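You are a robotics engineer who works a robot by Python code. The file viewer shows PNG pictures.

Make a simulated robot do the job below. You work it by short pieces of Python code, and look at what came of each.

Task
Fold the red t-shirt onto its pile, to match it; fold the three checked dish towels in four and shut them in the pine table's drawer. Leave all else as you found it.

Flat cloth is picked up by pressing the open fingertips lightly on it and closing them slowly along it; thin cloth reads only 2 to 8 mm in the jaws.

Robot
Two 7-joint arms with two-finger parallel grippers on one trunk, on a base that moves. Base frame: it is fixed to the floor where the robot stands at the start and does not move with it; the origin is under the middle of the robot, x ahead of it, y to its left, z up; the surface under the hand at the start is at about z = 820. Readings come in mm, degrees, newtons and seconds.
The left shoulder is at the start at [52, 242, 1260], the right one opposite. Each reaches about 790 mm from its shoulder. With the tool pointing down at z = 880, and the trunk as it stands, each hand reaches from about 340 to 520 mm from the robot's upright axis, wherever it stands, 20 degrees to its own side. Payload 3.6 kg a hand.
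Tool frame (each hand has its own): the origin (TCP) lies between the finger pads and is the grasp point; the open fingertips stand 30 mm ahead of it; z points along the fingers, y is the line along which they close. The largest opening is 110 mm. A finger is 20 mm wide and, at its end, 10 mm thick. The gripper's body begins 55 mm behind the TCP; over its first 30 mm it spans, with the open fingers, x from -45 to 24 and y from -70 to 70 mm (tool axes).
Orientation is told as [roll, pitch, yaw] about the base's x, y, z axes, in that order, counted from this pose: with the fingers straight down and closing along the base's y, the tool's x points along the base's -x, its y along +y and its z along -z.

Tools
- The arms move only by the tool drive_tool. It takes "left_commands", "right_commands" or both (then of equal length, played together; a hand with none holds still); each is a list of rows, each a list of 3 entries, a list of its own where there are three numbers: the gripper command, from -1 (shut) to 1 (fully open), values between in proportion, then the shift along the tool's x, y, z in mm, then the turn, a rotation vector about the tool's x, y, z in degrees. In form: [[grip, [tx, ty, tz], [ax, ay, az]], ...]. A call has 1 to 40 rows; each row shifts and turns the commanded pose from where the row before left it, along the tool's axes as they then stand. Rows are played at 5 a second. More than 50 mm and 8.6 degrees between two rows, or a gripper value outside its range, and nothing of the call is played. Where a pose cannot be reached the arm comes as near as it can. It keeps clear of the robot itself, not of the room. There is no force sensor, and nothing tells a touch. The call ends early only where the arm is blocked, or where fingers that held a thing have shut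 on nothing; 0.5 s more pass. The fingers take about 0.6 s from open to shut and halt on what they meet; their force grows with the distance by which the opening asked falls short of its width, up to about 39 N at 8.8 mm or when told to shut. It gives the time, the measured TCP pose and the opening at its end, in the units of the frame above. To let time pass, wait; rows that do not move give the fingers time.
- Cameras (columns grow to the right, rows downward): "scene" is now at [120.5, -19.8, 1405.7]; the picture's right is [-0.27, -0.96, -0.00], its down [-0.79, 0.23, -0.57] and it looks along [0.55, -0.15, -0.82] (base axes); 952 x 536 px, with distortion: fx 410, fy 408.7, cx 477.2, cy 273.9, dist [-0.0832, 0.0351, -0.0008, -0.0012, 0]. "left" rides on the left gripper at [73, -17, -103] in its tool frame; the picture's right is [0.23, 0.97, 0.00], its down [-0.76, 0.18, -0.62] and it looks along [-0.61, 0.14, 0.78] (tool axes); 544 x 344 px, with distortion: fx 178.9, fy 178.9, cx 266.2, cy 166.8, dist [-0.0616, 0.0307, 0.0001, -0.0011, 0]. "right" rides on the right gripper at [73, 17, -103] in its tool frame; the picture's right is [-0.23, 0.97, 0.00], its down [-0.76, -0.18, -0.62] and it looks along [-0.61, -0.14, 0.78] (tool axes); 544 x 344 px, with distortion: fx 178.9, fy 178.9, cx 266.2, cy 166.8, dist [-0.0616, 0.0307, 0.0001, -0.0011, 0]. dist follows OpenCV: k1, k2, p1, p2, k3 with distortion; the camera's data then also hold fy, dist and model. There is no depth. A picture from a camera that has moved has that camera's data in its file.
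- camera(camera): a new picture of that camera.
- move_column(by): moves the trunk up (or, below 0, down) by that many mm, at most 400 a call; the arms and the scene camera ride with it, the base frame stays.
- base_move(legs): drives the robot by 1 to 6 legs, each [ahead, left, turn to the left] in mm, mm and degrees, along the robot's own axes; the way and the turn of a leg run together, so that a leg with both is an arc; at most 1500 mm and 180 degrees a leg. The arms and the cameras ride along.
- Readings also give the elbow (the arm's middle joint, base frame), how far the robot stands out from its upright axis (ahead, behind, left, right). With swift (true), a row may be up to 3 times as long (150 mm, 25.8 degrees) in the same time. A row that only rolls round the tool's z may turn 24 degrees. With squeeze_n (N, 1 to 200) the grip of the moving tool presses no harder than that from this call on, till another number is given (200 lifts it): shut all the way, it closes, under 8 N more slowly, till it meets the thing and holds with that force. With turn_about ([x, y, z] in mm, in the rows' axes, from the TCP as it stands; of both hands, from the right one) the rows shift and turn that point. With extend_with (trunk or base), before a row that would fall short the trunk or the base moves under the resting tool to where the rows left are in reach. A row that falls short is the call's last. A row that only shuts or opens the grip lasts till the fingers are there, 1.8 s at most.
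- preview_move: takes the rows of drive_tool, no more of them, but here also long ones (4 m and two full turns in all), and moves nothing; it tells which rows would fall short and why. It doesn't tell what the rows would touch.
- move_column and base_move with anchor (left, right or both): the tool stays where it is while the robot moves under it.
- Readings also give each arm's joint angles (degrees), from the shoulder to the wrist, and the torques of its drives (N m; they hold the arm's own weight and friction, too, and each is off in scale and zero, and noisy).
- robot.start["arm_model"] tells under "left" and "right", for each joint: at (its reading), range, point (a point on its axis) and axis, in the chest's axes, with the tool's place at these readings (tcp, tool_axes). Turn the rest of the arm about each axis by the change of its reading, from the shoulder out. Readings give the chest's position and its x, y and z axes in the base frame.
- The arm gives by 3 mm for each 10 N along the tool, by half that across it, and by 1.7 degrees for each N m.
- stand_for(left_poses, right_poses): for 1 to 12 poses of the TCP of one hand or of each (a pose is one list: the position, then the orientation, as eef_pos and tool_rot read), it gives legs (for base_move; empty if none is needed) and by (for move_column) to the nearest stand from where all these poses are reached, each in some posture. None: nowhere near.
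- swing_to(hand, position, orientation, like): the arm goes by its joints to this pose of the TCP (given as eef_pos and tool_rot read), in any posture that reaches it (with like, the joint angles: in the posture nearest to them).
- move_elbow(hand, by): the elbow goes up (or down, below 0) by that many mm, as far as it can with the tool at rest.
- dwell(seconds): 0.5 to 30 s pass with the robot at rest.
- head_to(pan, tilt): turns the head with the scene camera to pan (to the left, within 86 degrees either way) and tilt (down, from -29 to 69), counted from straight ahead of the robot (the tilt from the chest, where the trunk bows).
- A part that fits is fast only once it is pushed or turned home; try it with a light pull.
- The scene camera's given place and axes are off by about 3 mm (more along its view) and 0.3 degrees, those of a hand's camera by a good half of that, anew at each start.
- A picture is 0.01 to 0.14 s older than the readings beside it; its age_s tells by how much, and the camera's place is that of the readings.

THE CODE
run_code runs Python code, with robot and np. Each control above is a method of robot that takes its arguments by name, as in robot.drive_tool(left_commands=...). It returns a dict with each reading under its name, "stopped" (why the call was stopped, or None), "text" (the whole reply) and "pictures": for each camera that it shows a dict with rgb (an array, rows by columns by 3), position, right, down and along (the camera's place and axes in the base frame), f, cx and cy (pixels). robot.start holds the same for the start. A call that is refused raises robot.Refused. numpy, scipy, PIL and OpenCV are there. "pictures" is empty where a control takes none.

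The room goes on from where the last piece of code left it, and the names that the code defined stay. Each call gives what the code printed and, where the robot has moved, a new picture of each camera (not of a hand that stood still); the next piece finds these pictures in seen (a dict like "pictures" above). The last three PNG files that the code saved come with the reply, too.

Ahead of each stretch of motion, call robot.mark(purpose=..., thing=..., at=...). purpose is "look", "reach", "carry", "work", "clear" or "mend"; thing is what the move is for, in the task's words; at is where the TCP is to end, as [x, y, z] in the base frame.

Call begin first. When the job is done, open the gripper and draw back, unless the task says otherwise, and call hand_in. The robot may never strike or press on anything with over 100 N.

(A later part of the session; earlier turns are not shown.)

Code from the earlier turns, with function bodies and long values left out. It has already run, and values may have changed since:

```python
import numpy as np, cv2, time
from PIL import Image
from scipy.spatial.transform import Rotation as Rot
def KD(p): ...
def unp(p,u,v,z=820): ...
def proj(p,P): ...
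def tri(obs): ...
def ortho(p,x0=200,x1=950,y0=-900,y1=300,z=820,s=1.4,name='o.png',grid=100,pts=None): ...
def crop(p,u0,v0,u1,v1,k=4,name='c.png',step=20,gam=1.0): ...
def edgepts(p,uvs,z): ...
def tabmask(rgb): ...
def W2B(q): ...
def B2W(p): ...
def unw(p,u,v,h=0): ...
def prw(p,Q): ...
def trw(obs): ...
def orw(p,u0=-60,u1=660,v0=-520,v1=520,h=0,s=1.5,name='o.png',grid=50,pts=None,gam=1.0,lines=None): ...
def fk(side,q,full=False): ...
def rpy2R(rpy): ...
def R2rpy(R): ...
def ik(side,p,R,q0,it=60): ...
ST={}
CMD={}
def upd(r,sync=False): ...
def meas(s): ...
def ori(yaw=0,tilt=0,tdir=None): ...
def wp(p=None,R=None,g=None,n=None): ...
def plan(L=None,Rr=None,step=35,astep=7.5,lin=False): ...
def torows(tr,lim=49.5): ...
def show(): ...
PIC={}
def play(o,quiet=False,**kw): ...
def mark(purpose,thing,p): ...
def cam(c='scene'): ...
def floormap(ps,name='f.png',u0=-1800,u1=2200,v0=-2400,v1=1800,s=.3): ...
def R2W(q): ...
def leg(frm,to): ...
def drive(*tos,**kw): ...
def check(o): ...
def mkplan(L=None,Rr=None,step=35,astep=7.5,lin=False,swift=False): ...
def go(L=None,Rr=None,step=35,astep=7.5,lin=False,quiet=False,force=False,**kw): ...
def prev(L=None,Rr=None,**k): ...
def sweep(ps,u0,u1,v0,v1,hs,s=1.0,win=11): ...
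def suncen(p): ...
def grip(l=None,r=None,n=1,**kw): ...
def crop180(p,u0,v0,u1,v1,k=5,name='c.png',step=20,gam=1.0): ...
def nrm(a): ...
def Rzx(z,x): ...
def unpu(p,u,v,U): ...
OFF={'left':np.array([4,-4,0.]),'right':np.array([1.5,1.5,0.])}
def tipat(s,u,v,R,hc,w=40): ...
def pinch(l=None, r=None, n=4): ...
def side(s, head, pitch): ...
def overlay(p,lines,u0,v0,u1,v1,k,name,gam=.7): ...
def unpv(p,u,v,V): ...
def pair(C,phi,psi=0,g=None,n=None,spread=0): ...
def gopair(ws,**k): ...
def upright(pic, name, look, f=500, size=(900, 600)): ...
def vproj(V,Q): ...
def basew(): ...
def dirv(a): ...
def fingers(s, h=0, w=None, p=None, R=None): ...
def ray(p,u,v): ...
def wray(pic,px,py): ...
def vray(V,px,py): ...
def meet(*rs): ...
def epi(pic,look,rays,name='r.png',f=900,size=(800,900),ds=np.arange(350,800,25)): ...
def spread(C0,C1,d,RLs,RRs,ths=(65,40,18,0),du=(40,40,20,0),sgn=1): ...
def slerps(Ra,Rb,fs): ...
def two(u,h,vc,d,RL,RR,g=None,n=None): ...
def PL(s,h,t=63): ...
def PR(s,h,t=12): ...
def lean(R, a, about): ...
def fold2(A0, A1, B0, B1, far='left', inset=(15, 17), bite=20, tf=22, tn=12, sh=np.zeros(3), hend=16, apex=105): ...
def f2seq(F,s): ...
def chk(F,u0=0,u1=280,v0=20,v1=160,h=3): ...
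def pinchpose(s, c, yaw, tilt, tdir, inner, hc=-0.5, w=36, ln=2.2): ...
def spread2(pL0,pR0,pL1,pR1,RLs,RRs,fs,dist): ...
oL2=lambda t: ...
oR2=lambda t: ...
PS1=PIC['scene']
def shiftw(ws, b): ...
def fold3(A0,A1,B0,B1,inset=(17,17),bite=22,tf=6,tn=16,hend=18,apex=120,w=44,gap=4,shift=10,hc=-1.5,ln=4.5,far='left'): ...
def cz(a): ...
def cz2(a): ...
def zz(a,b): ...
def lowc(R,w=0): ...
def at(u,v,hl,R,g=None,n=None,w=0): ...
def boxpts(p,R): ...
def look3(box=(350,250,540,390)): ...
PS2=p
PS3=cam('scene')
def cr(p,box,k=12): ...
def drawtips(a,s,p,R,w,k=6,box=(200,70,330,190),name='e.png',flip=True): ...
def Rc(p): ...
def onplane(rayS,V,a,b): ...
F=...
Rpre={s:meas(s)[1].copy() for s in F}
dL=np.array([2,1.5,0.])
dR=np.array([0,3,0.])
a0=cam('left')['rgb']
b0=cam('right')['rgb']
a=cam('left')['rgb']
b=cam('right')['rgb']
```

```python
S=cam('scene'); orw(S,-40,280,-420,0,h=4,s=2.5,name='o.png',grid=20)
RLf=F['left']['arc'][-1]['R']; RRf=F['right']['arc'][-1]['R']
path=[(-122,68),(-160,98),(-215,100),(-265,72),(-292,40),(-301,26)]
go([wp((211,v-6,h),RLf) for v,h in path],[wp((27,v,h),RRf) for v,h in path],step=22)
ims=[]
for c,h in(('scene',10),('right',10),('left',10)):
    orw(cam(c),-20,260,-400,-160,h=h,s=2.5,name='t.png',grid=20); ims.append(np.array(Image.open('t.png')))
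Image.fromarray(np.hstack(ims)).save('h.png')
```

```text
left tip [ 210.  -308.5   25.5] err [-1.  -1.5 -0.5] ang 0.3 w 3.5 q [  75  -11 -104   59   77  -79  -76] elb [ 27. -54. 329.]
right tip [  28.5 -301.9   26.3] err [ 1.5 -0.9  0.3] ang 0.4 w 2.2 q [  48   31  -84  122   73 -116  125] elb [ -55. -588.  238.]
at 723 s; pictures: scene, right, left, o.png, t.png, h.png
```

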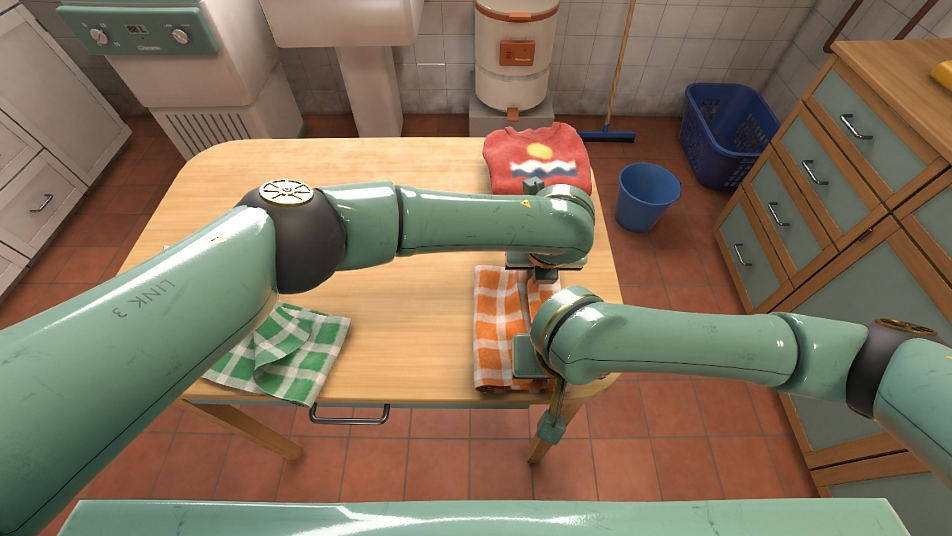

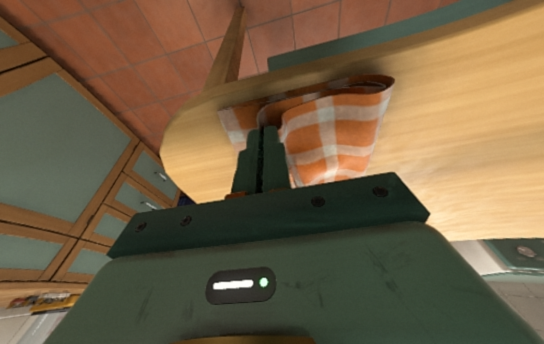

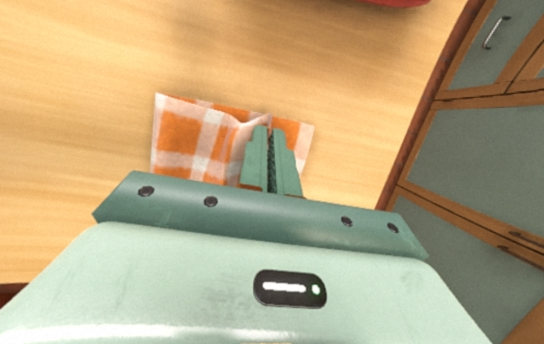

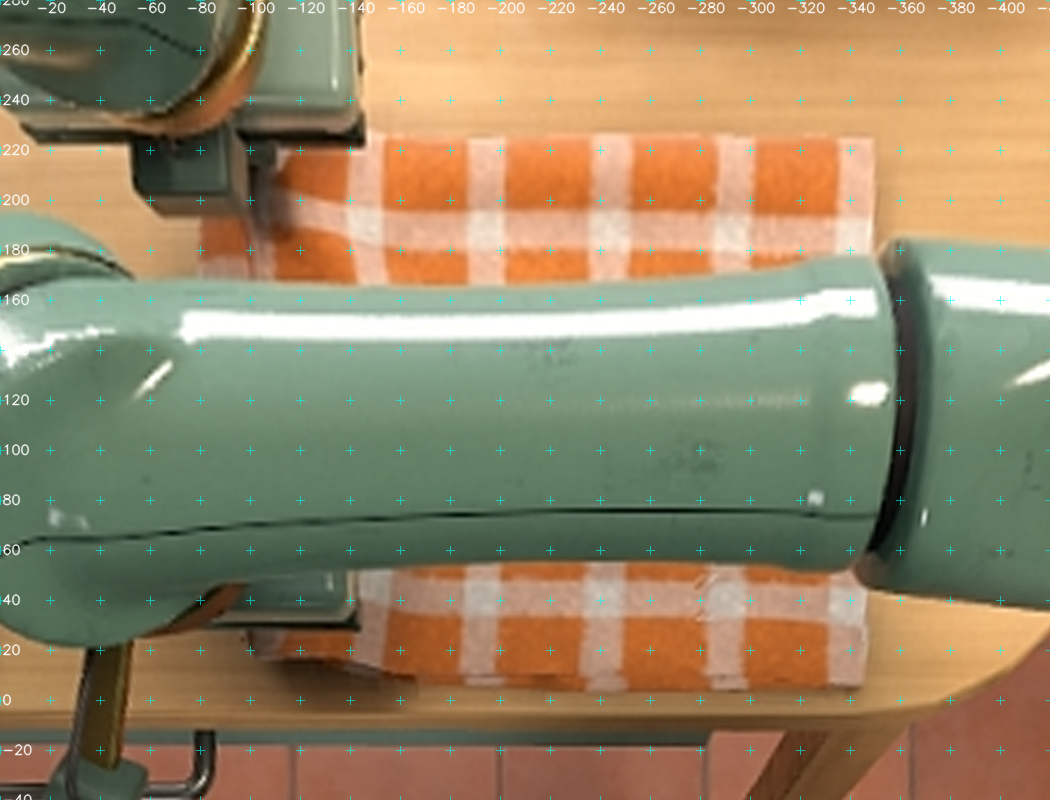

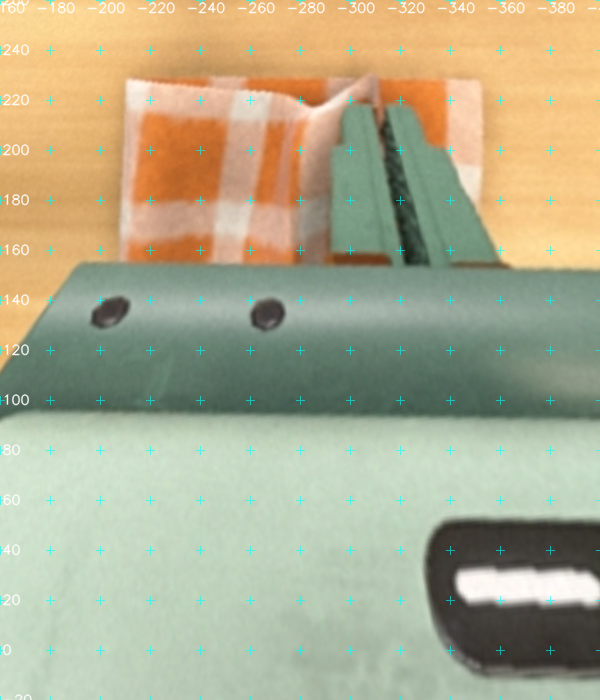

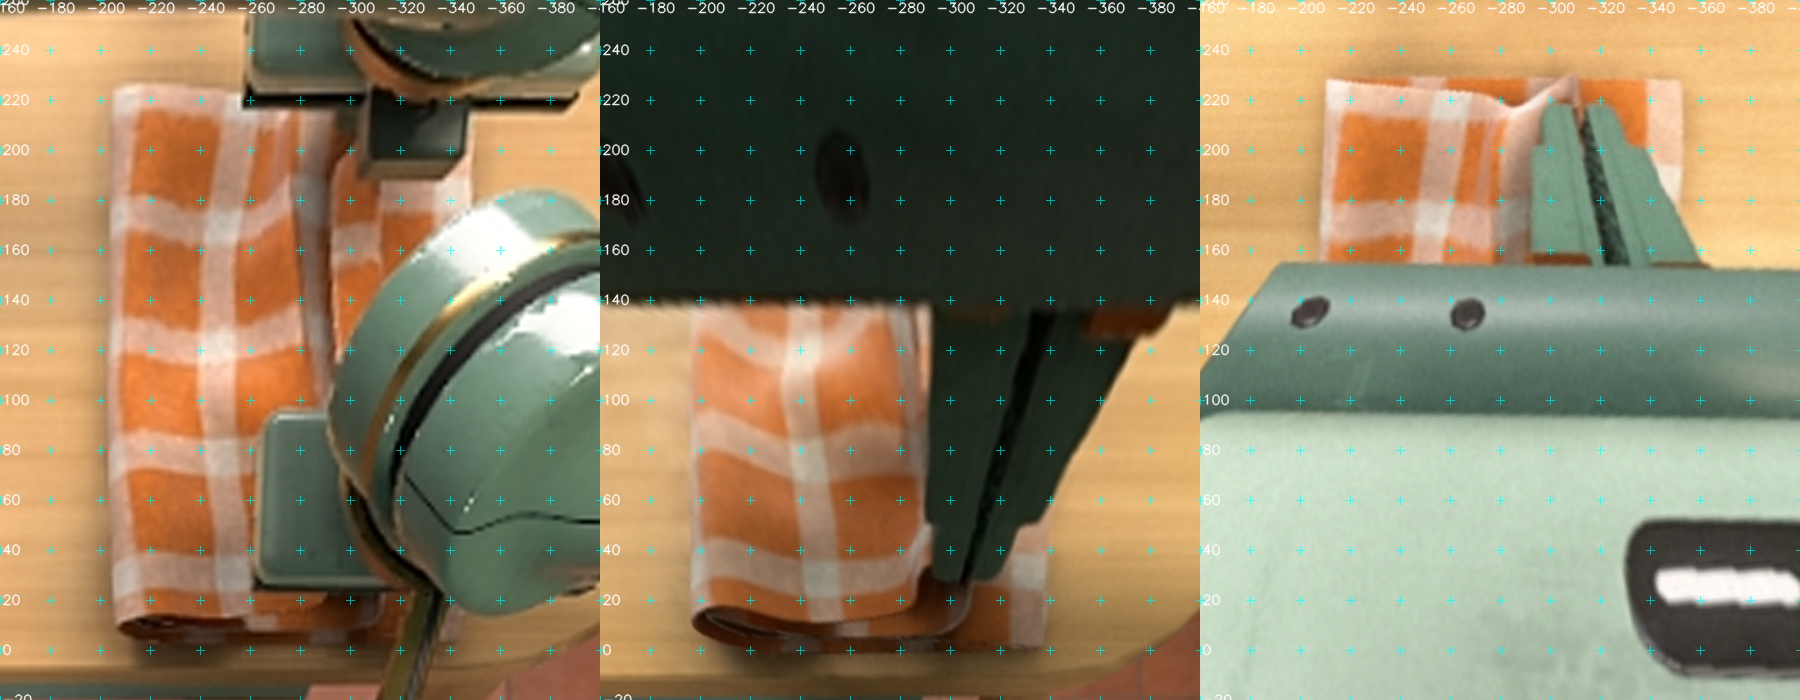

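```python
crop(PIC['right'],200,60,410,200,k=6,name='c.png',gam=.7,step=10)
crop(PIC['scene'],460,250,590,400,k=7,name='d.png',step=10)
crop(PIC['left'],140,80,330,200,k=6,name='e.png',gam=1.3,step=10)
```

```text
at 723 s; pictures: c.png, d.png, e.png
```

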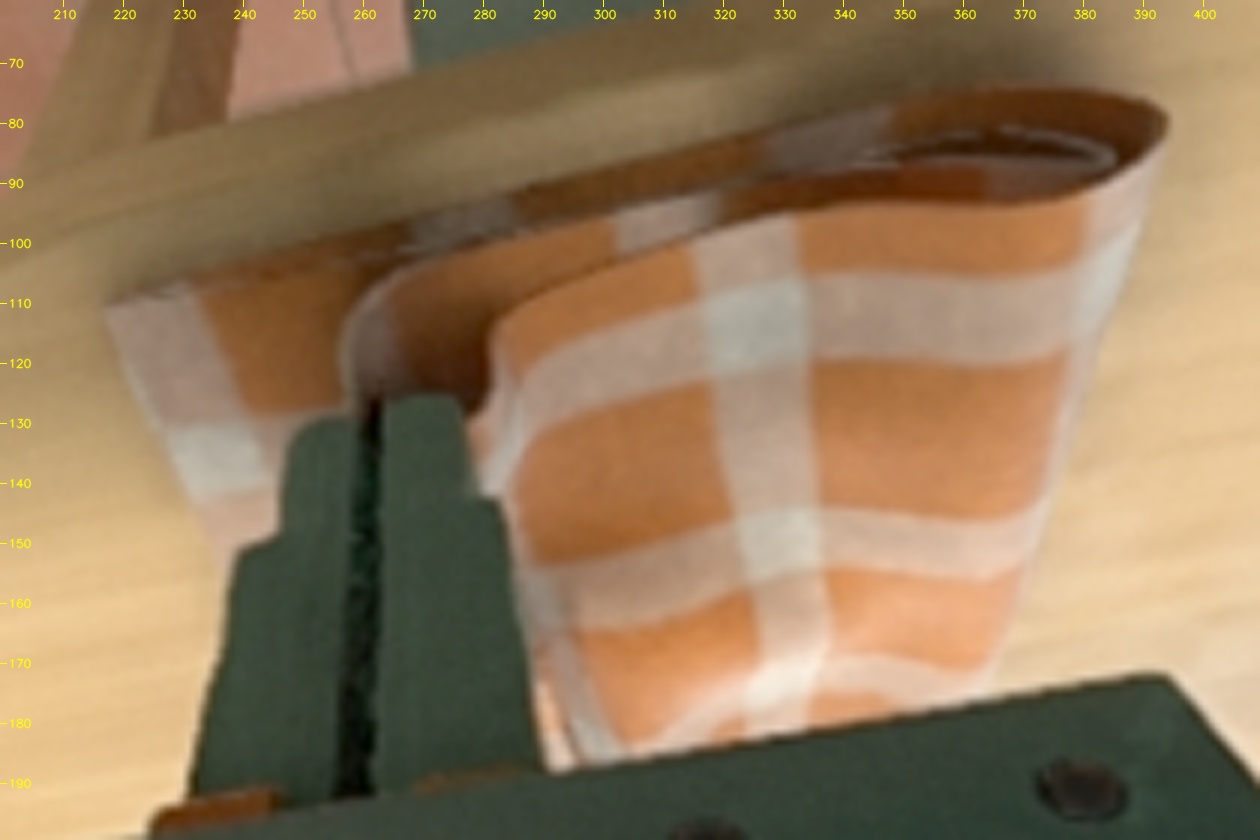

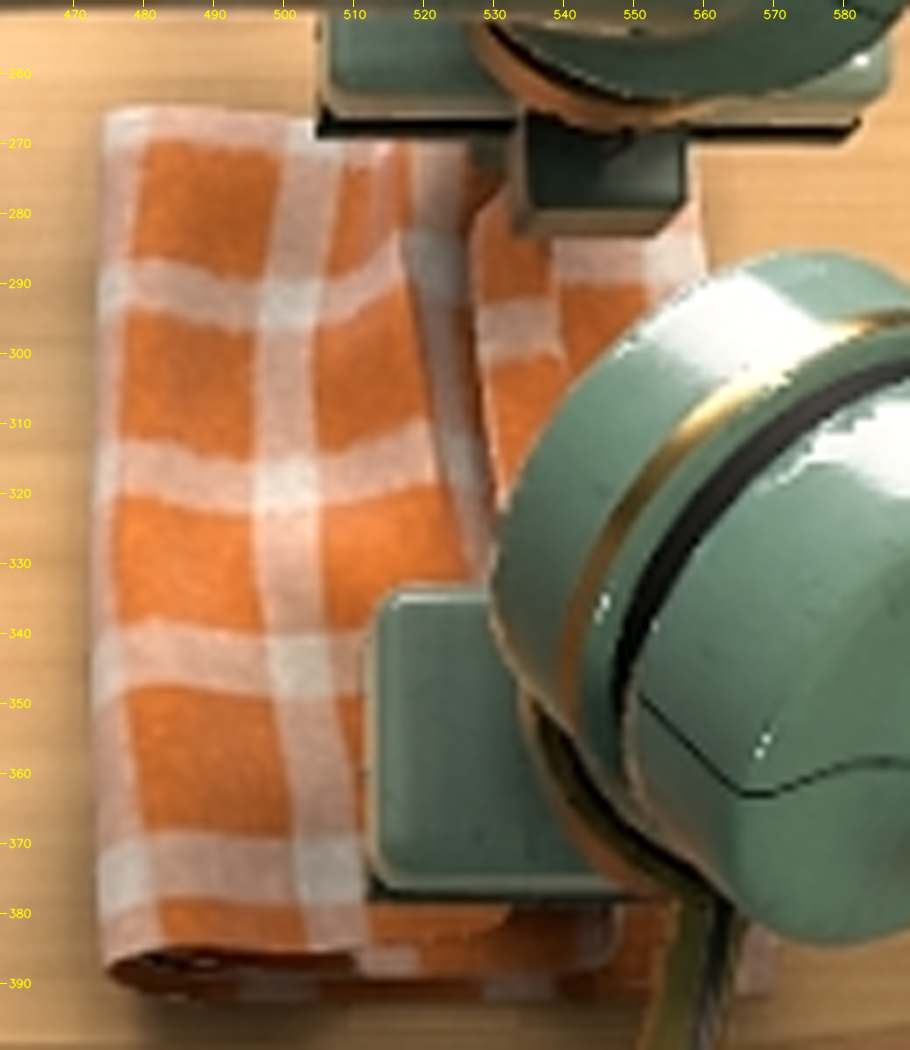

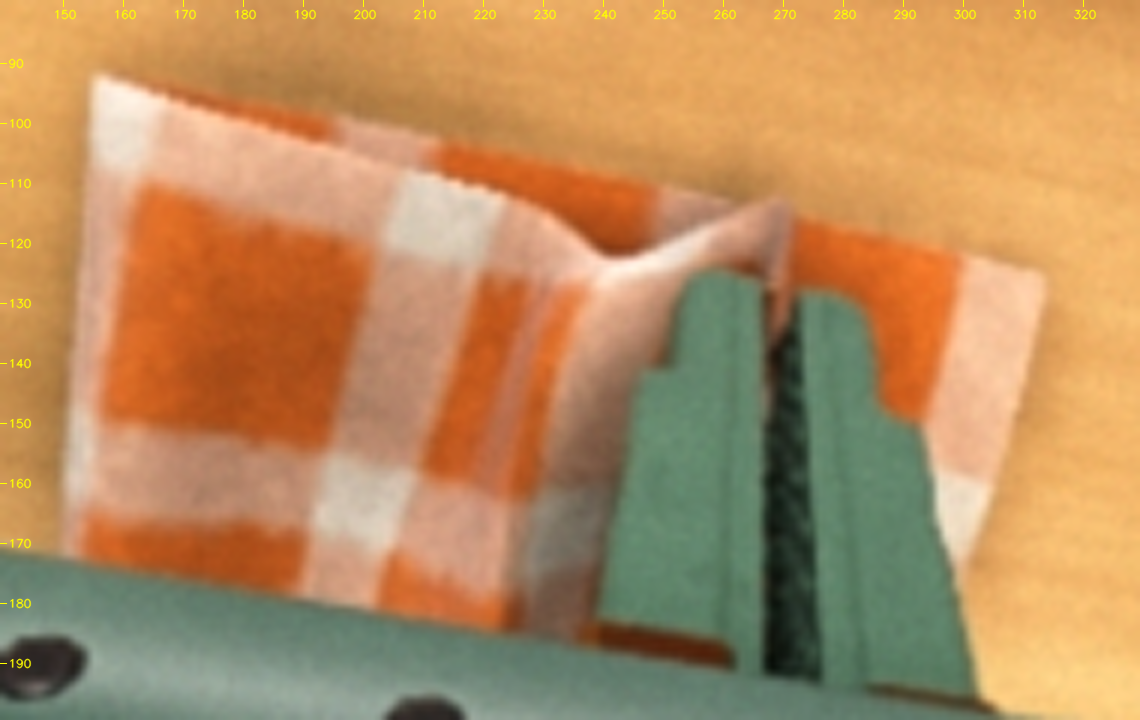

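```python
mark('clear','orange checked dish towel',(190,-340,100))
path=[(-303,23,0,1),(-319,23,30,3),(-338,28,30,2),(-346,55,30,2)]
go([wp((211,v-6,h),RLf,g=g or None,n=n) for v,h,g,n in path]+[wp((175,-250,120),ori(-170,22,0))],[wp((27,v,h),RRf,g=g or None,n=n) for v,h,g,n in path]+[wp((30,-420,110),ori(10,12,0))],step=30)
S=cam('scene'); Image.fromarray(S['rgb']).save('s.png')
a=cam('left')['rgb'];b=cam('right')['rgb']
Image.fromarray(np.hstack([cv2.resize(a,None,fx=1.7,fy=1.7),cv2.resize(b,None,fx=1.7,fy=1.7)])).save('h.png')
```

```text
left tip [ 174.3 -250.1  120.5] err [-0.7 -0.1  0.5] ang 0.3 w 30.3 q [  86    5 -101   92   86  -94  -48] elb [ 56.  31. 387.]
right tip [  30.1 -420.   109.6] err [ 0.1 -0.  -0.4] ang 0.2 w 29.8 q [  55   57  -75  139   86 -111  104] elb [ -97. -698.  322.]
at 726 s; pictures: scene, right, left, s.png, h.png
```

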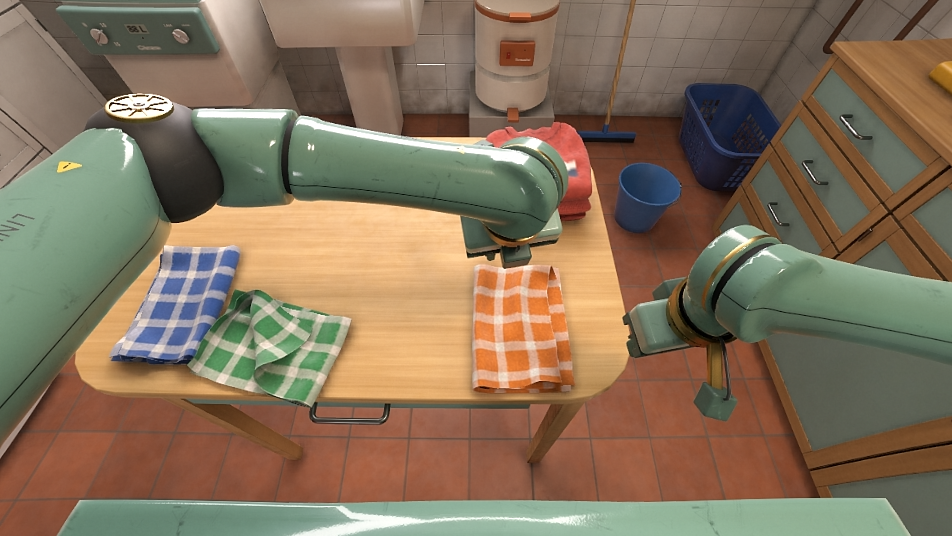

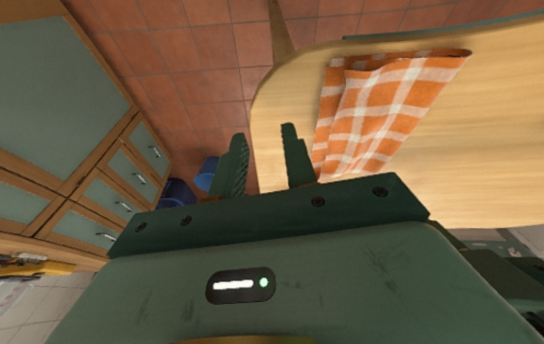

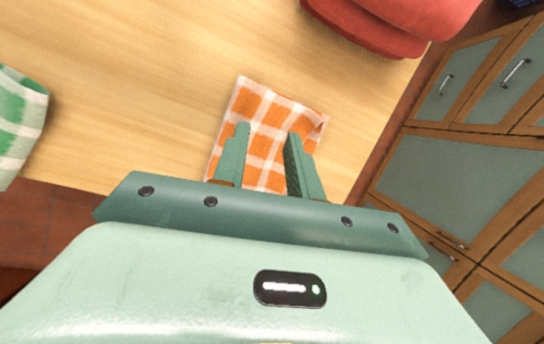

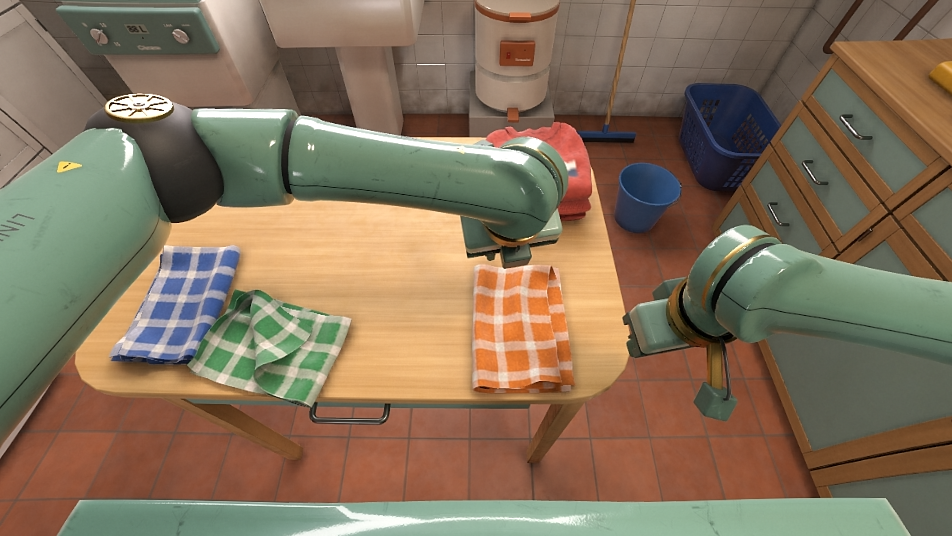

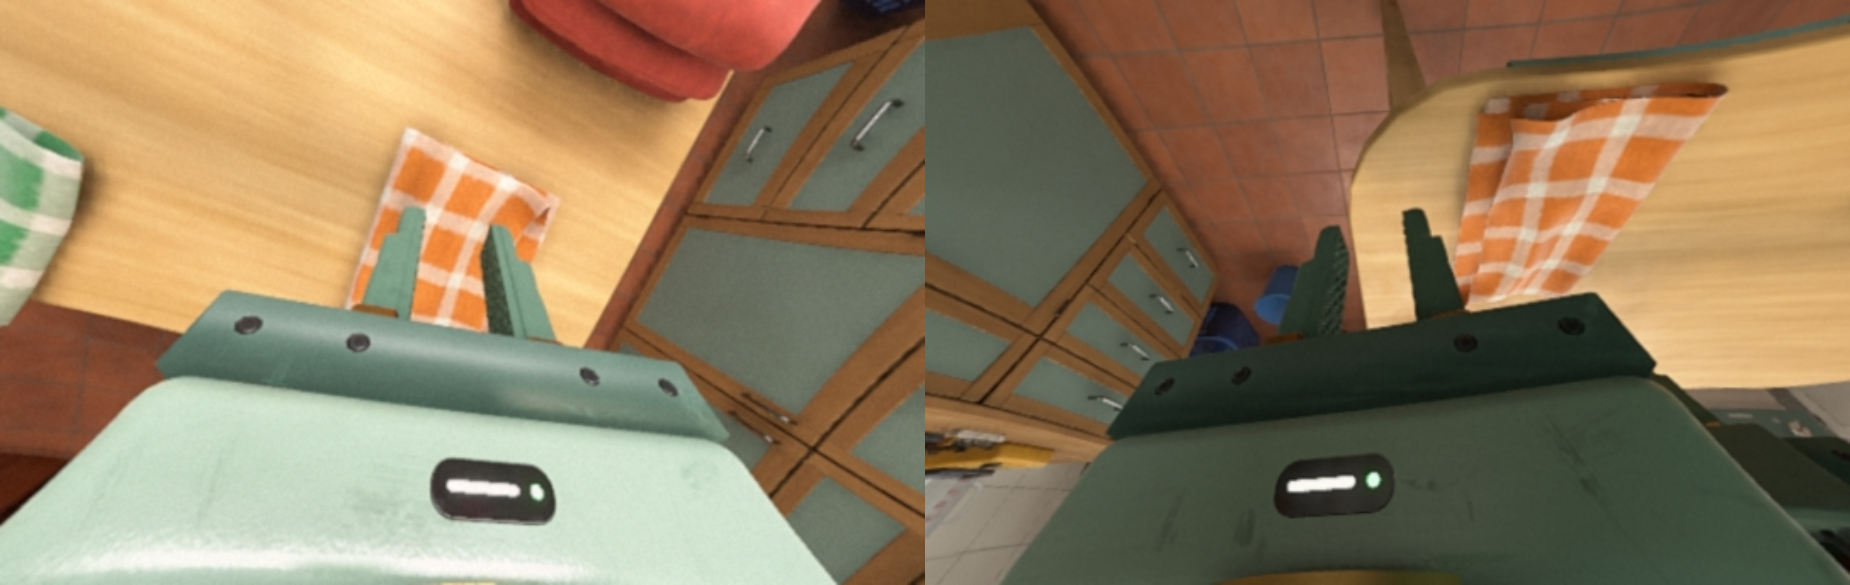

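```python
crop(S,455,250,595,405,k=6,name='d.png',step=10)
PS5=S
Image.fromarray(np.hstack([cr(PS1,(465,340,560,385),7),cr(PS3,(315,340,410,385),7)])).save('c.png')
Image.fromarray(np.hstack([cr(PS2,(437,383,532,428),7),cr(PS5,(302,390,397,435),7)])).save('e.png')
```

```text
at 726 s; pictures: c.png, t.png, e.png
```

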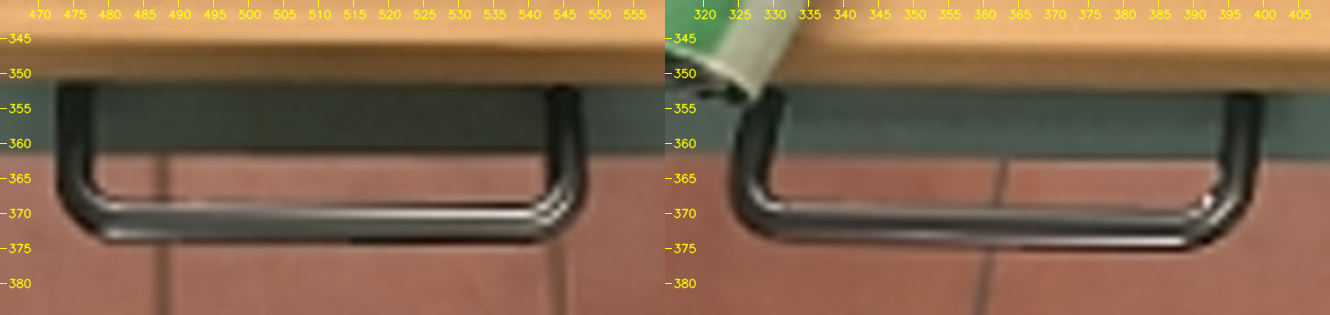

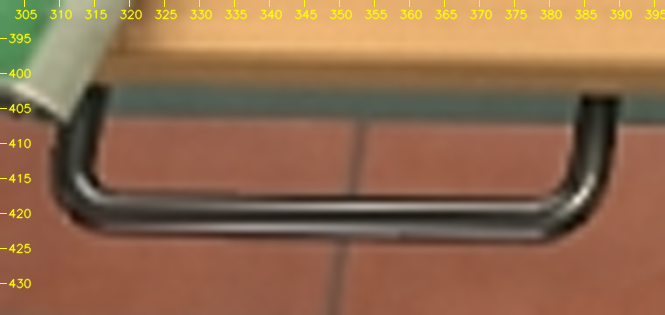

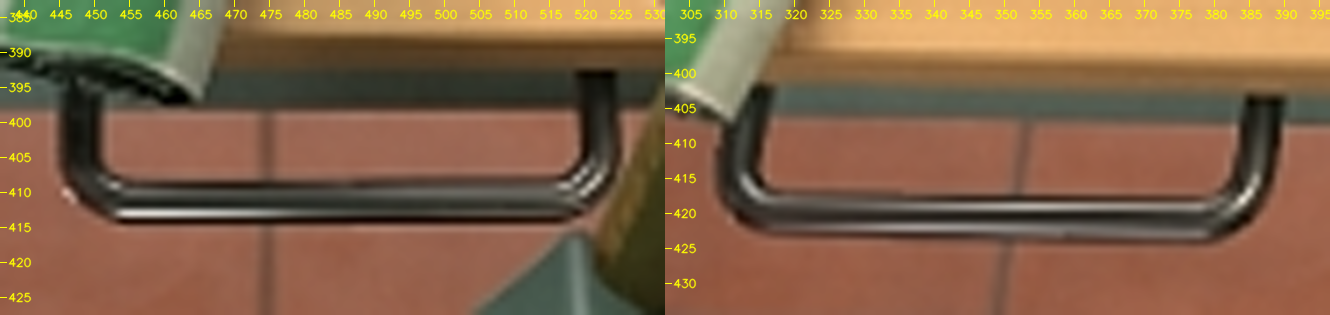

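```python
print('left bend',meet(wray(PS1,477,369.3),wray(PS3,328,369.3),wray(PS2,449.5,409.5),wray(PS5,313.5,417.7)))
print('right bend',meet(wray(PS1,543.8,369.5),wray(PS3,393.5,370.5),wray(PS2,520,408.7),wray(PS5,384,419)))
print('drawer lower right corner',meet(wray(PS3,529,363),wray(PS1,669,362)))
crop(PS5,455,250,595,405,k=6,name='d.png',step=10)
crop(PIC['right'],300,40,480,190,k=6,name='e.png',gam=.7,step=10)
```

```text
left bend (array([-13.3,  52.4, -79. ]), array([0.5, 0.3, 0.8, 0.1]))
right bend (array([-13.1, -61.1, -79.8]), array([0.5, 0.7, 0.3, 0.7]))
drawer lower right corner (array([  10.5, -294.7, -105.2]), array([0.6, 0.6]))
at 726 s; pictures: d.png, e.png
```

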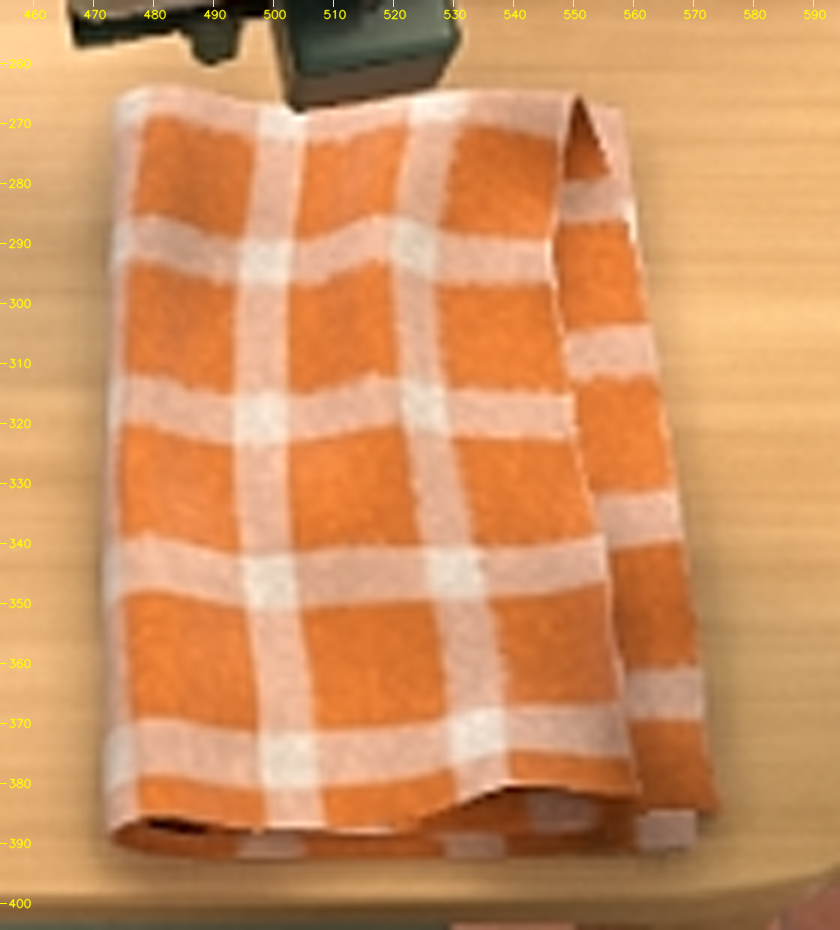

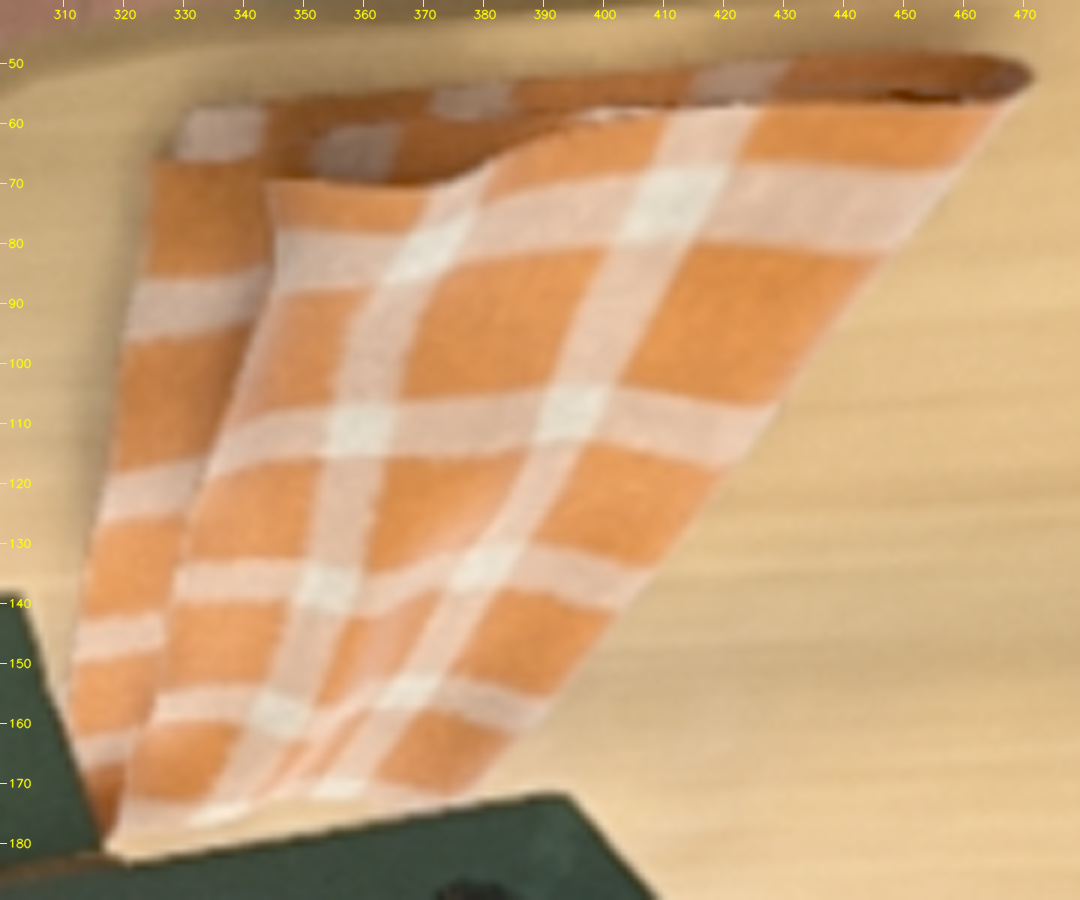

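```python
def hori(t,side): 
    R=ori(-90,t,0); return lean(R,side,R[:,1])
for sd in(25,-25): print(sd,hori(56,sd)[:,2].round(2))
sd=25 if hori(56,25)[1,2]<0 else -25
Rd=hori(56,sd); bar=np.array([-16,-4,-79.5])+OFF['left']
tipd=bar+14*Rd[:,2]; print(tipd, boxpts(tipd,Rd)[:,0].max())
b=(-485,-160,0)
Lw=[wp((-90,20,60),ori(-130,35,-10),g=26),wp(tipd-55*Rd[:,2],Rd),wp(tipd),wp(tipd+[-140,0,0],hori(48,sd)),wp(tipd+[-285,0,0],hori(36,sd))]
prev(shiftw(Lw,b),None,step=45)
```

```text
25 [ 0.8  0.4 -0.5]
-25 [ 0.8 -0.4 -0.5]
[ -1.5 -13.9 -86.6] -17.794490479539462
26 rows: every row is in reach
at 726 s; pictures: scene
```

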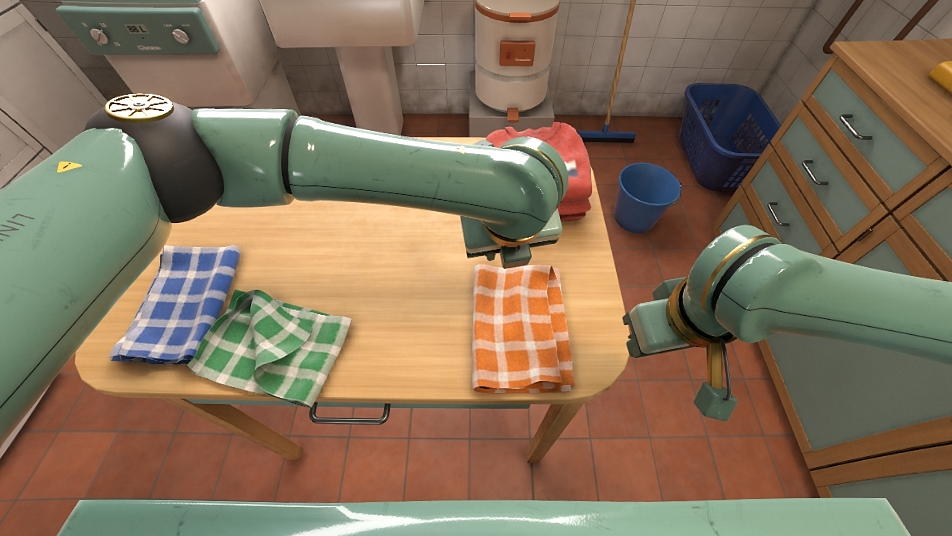

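```python
mark('reach',"pine table's drawer",tipd)
drive(b)
go([wp((-70,-60,70),ori(-130,35,-10),g=26),wp(tipd-50*Rd[:,2],Rd)],None,step=40)
B=cam('left'); S=cam('scene'); Image.fromarray(S['rgb']).save('s.png')
im=cv2.resize(B['rgb'],None,fx=2.5,fy=2.5,interpolation=cv2.INTER_CUBIC).copy()
for q in [bar+[0,v,0] for v in range(-50,51,10)]+[bar+[u,sg*59,0] for u in range(6,46,10) for sg in(1,-1)]:
    uv=(prw(B,q[None])[0]+.5)*2.5; cv2.circle(im,(int(uv[0]),int(uv[1])),2,(255,0,255),-1)
Image.fromarray(im).save('h.png')
```

```text
base [-484.4 -160.8   -0.2] None [520.0, 320.0, 310.0, 560.0]
left tip [-40.8   8.2 -61.1] err [-1.8  1.   0.1] ang 0.2 w 27.3 q [ 38  48 -94  94 -44 -36  50] elb [-307.  290.  246.]
right tip [-152.6 -372.9  109.7] err [-1.1  0.2  0.6] ang 0.1 w 29.8 q [  55   57  -75  139   86 -111  104] elb [-281. -651.  322.]
at 730 s; pictures: scene, right, left, s.png, h.png
```

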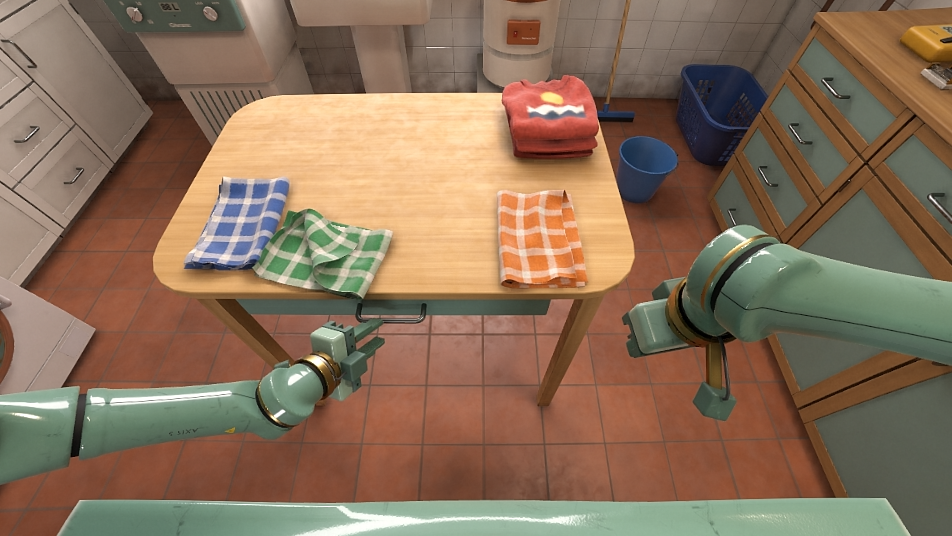

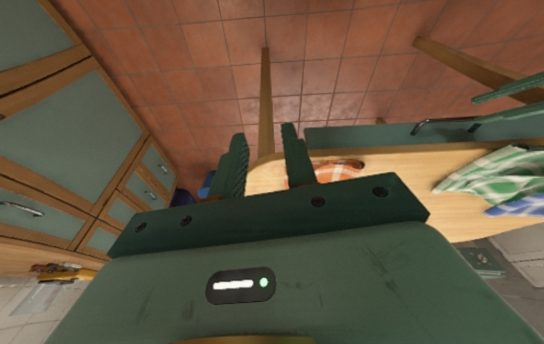

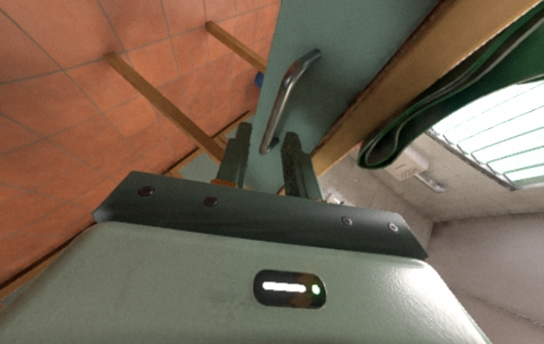

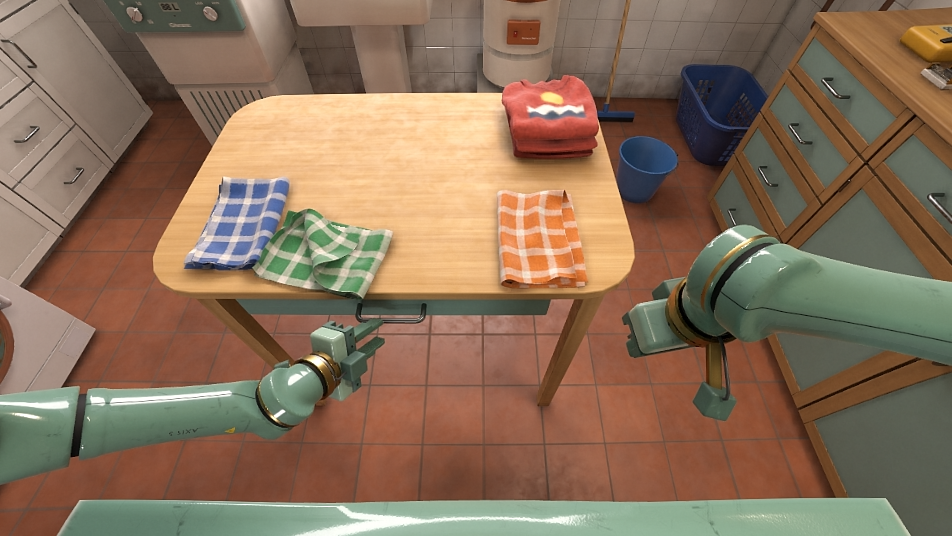

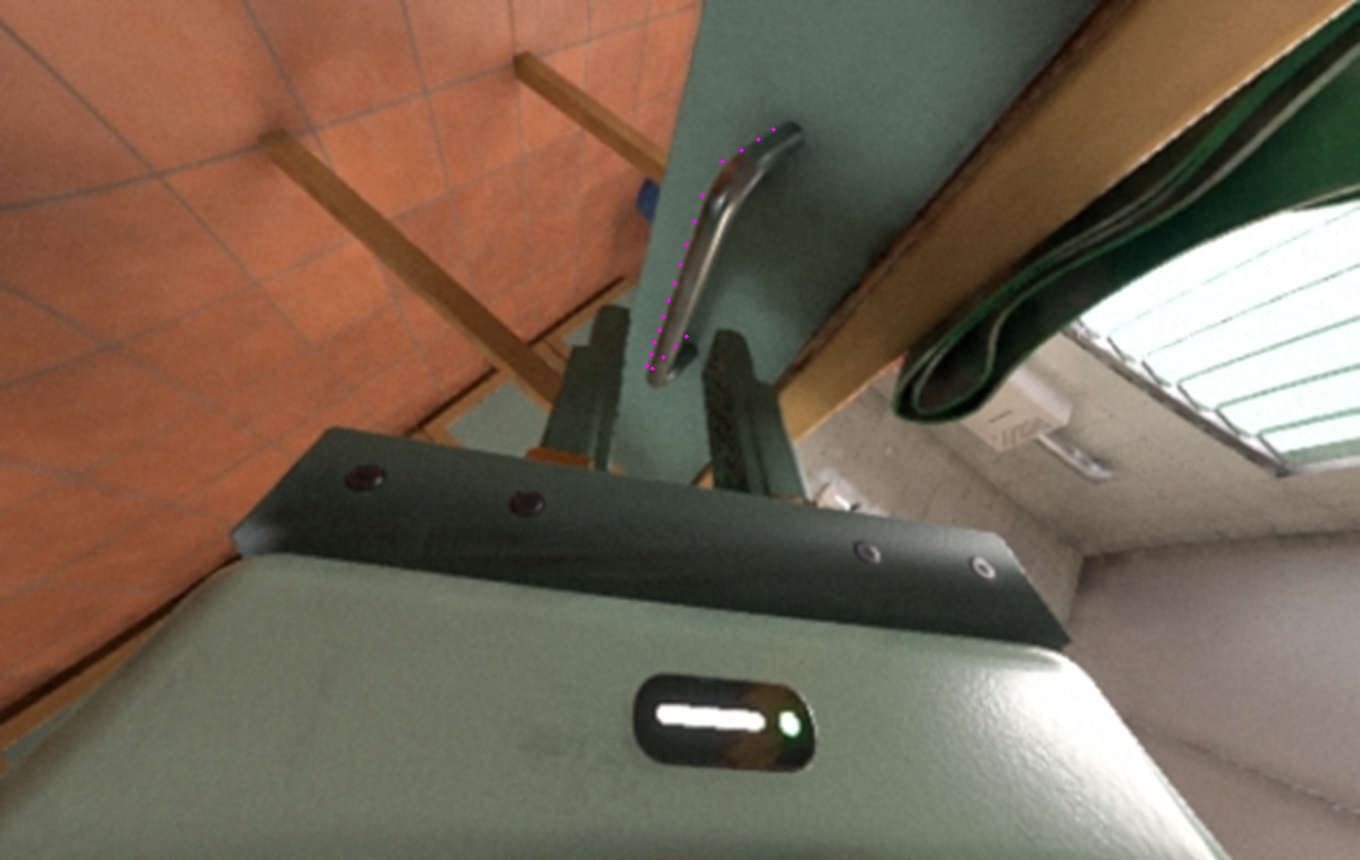

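```python
print(Rd[:,1])
bar=bar+5*Rd[:,1]
def hpose(d,t=56,g=None,n=None):
    R=hori(t,sd); return wp(bar+[-d,0,0]+18*R[:,2],R,g,n)
go([hpose(0),wp(g=0,n=4)],None,step=20)
mark('work',"pine table's drawer",hpose(230)['p'])
go([hpose(20,n=3),hpose(120,52),hpose(225,44)],None,step=20)
S=cam('scene'); Image.fromarray(S['rgb']).save('s.png')
```

```text
[0.6 0.  0.8]
left tip [  3.8 -15.7 -83.8] err [-0.5 -0.1  0.7] ang 0.4 w 9.8 q [ 40  38 -92  81 -47 -31  51] elb [-284.  250.  224.]
right tip [-152.7 -372.9  109.6] err [-1.2  0.2  0.5] ang 0.1 w 29.8 q [  55   57  -75  139   86 -111  104] elb [-281. -649.  322.]
left tip [-216.7  -14.   -87.7] err [ 6.2  1.6 -0.6] ang 1.1 w 9.9 q [ 23  51 -99 110 -37 -53  45] elb [-371.  305.  232.]
right tip [-151.9 -372.7  109.3] err [-0.5  0.4  0.2] ang 0.1 w 29.8 q [  55   57  -75  139   86 -111  104] elb [-281. -650.  322.]
at 737 s; pictures: scene, left, s.png
```

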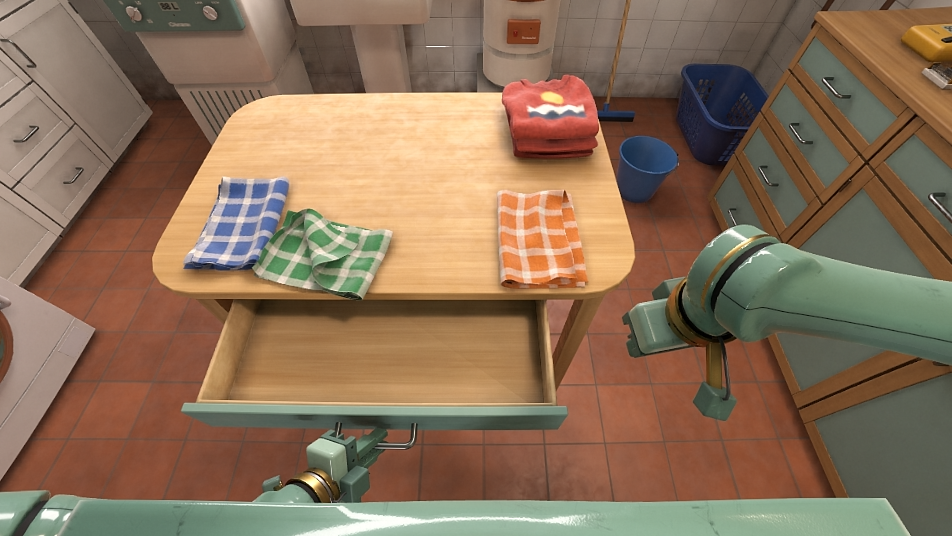

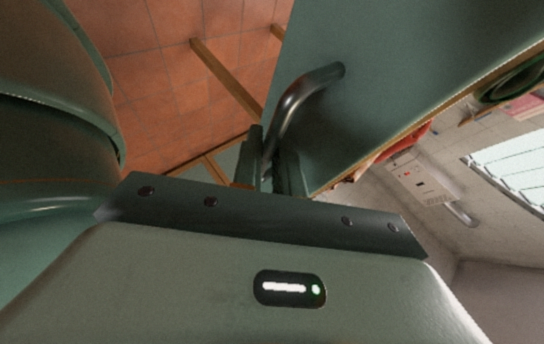

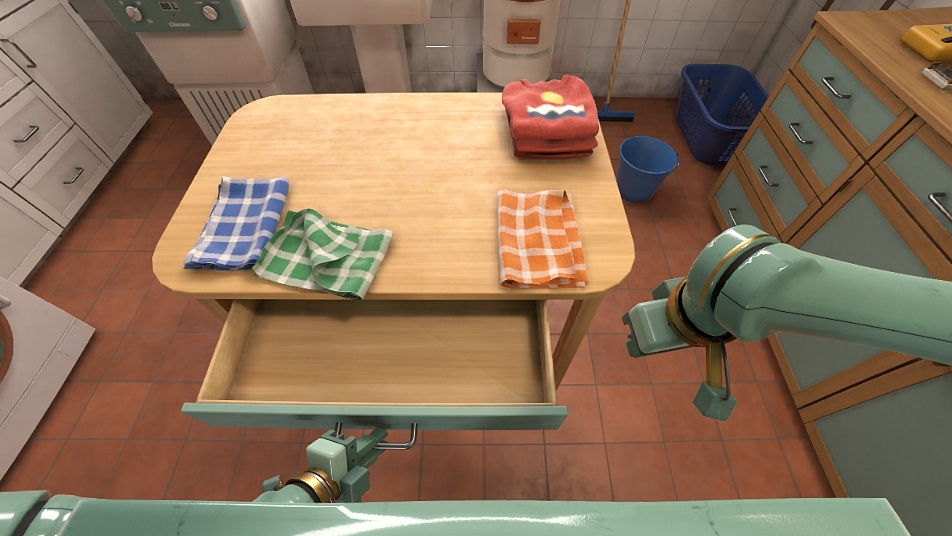

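```python
t0=np.array(ST['left_joint_torques']) if 'left_joint_torques' in ST else None
print([k for k in ST if 'left' in k])
go([hpose(232,44,n=2)],None)
```

```text
['left_eef_pos', 'left_tool_rot', 'left_width', 'left_joint angles', 'left_joint torques', 'left_elbow', 'trunk travel left (down, up)', "left joints allow a turn about the tool's z of", 'left hand out of reach, approached as far as the arm can']
left tip [-222.9  -14.1  -87.7] err [ 7.   1.5 -0.7] ang 1.0 w 9.8 q [ 22  52 -99 110 -38 -53  46] elb [-374.  306.  232.]
right tip [-151.9 -372.7  109.1] err [-0.4  0.4 -0. ] ang 0.1 w 29.8 q [  55   57  -75  139   86 -111  104] elb [-281. -650.  322.]
at 738 s; pictures: scene, left
```

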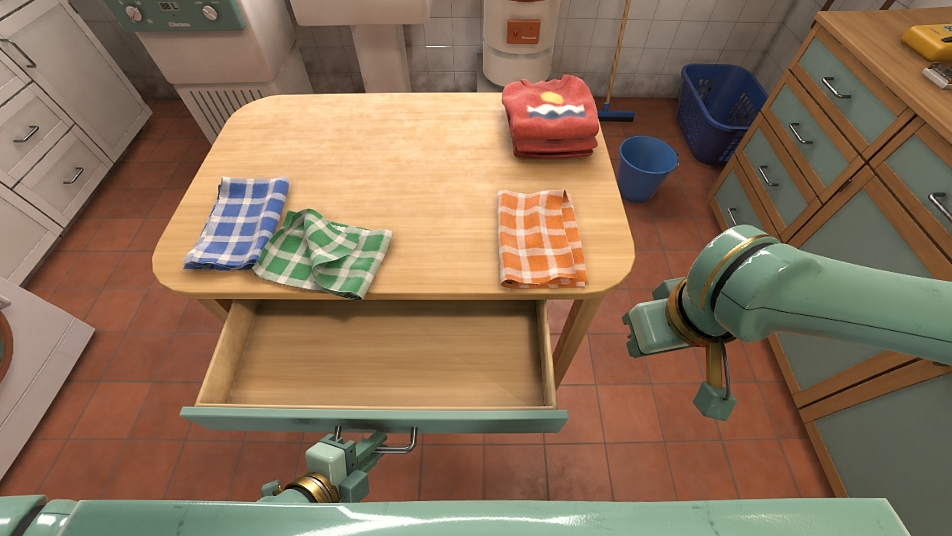

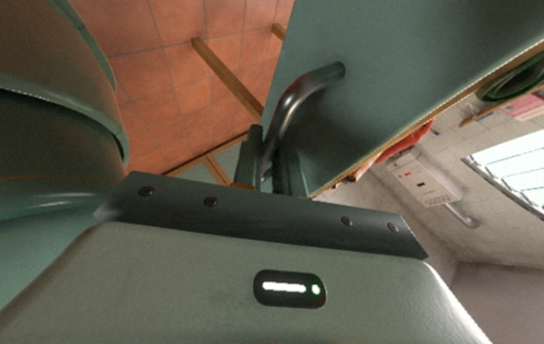

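```python
for d,t in((250,42),(266,40),(280,38),(293,37)):
    go([hpose(d,t,n=1)],None,quiet=True)
    e=meas('left')[0]-CMD['left']['p']; print(d,e.round(1))
    if e[0]>10.5: break
S=cam('scene'); Image.fromarray(S['rgb']).save('s.png'); show()
```

```text
250 [ 6.7  1.6 -0.6]
266 [ 5.6  1.8 -0.7]
280 [ 6.4  1.9 -0.9]
293 [ 6.4  2.  -0.9]
left tip [-286.   -13.6  -89.3] err [ 6.4  2.  -0.9] ang 1.2 w 9.8 q [  18   54 -102  115  -34  -56   45] elb [-391.  313.  235.]
right tip [-152.1 -372.7  109.3] err [-0.7  0.4  0.2] ang 0.1 w 29.8 q [  55   57  -75  139   86 -111  104] elb [-281. -650.  322.]
at 740 s; pictures: scene, left, s.png
```

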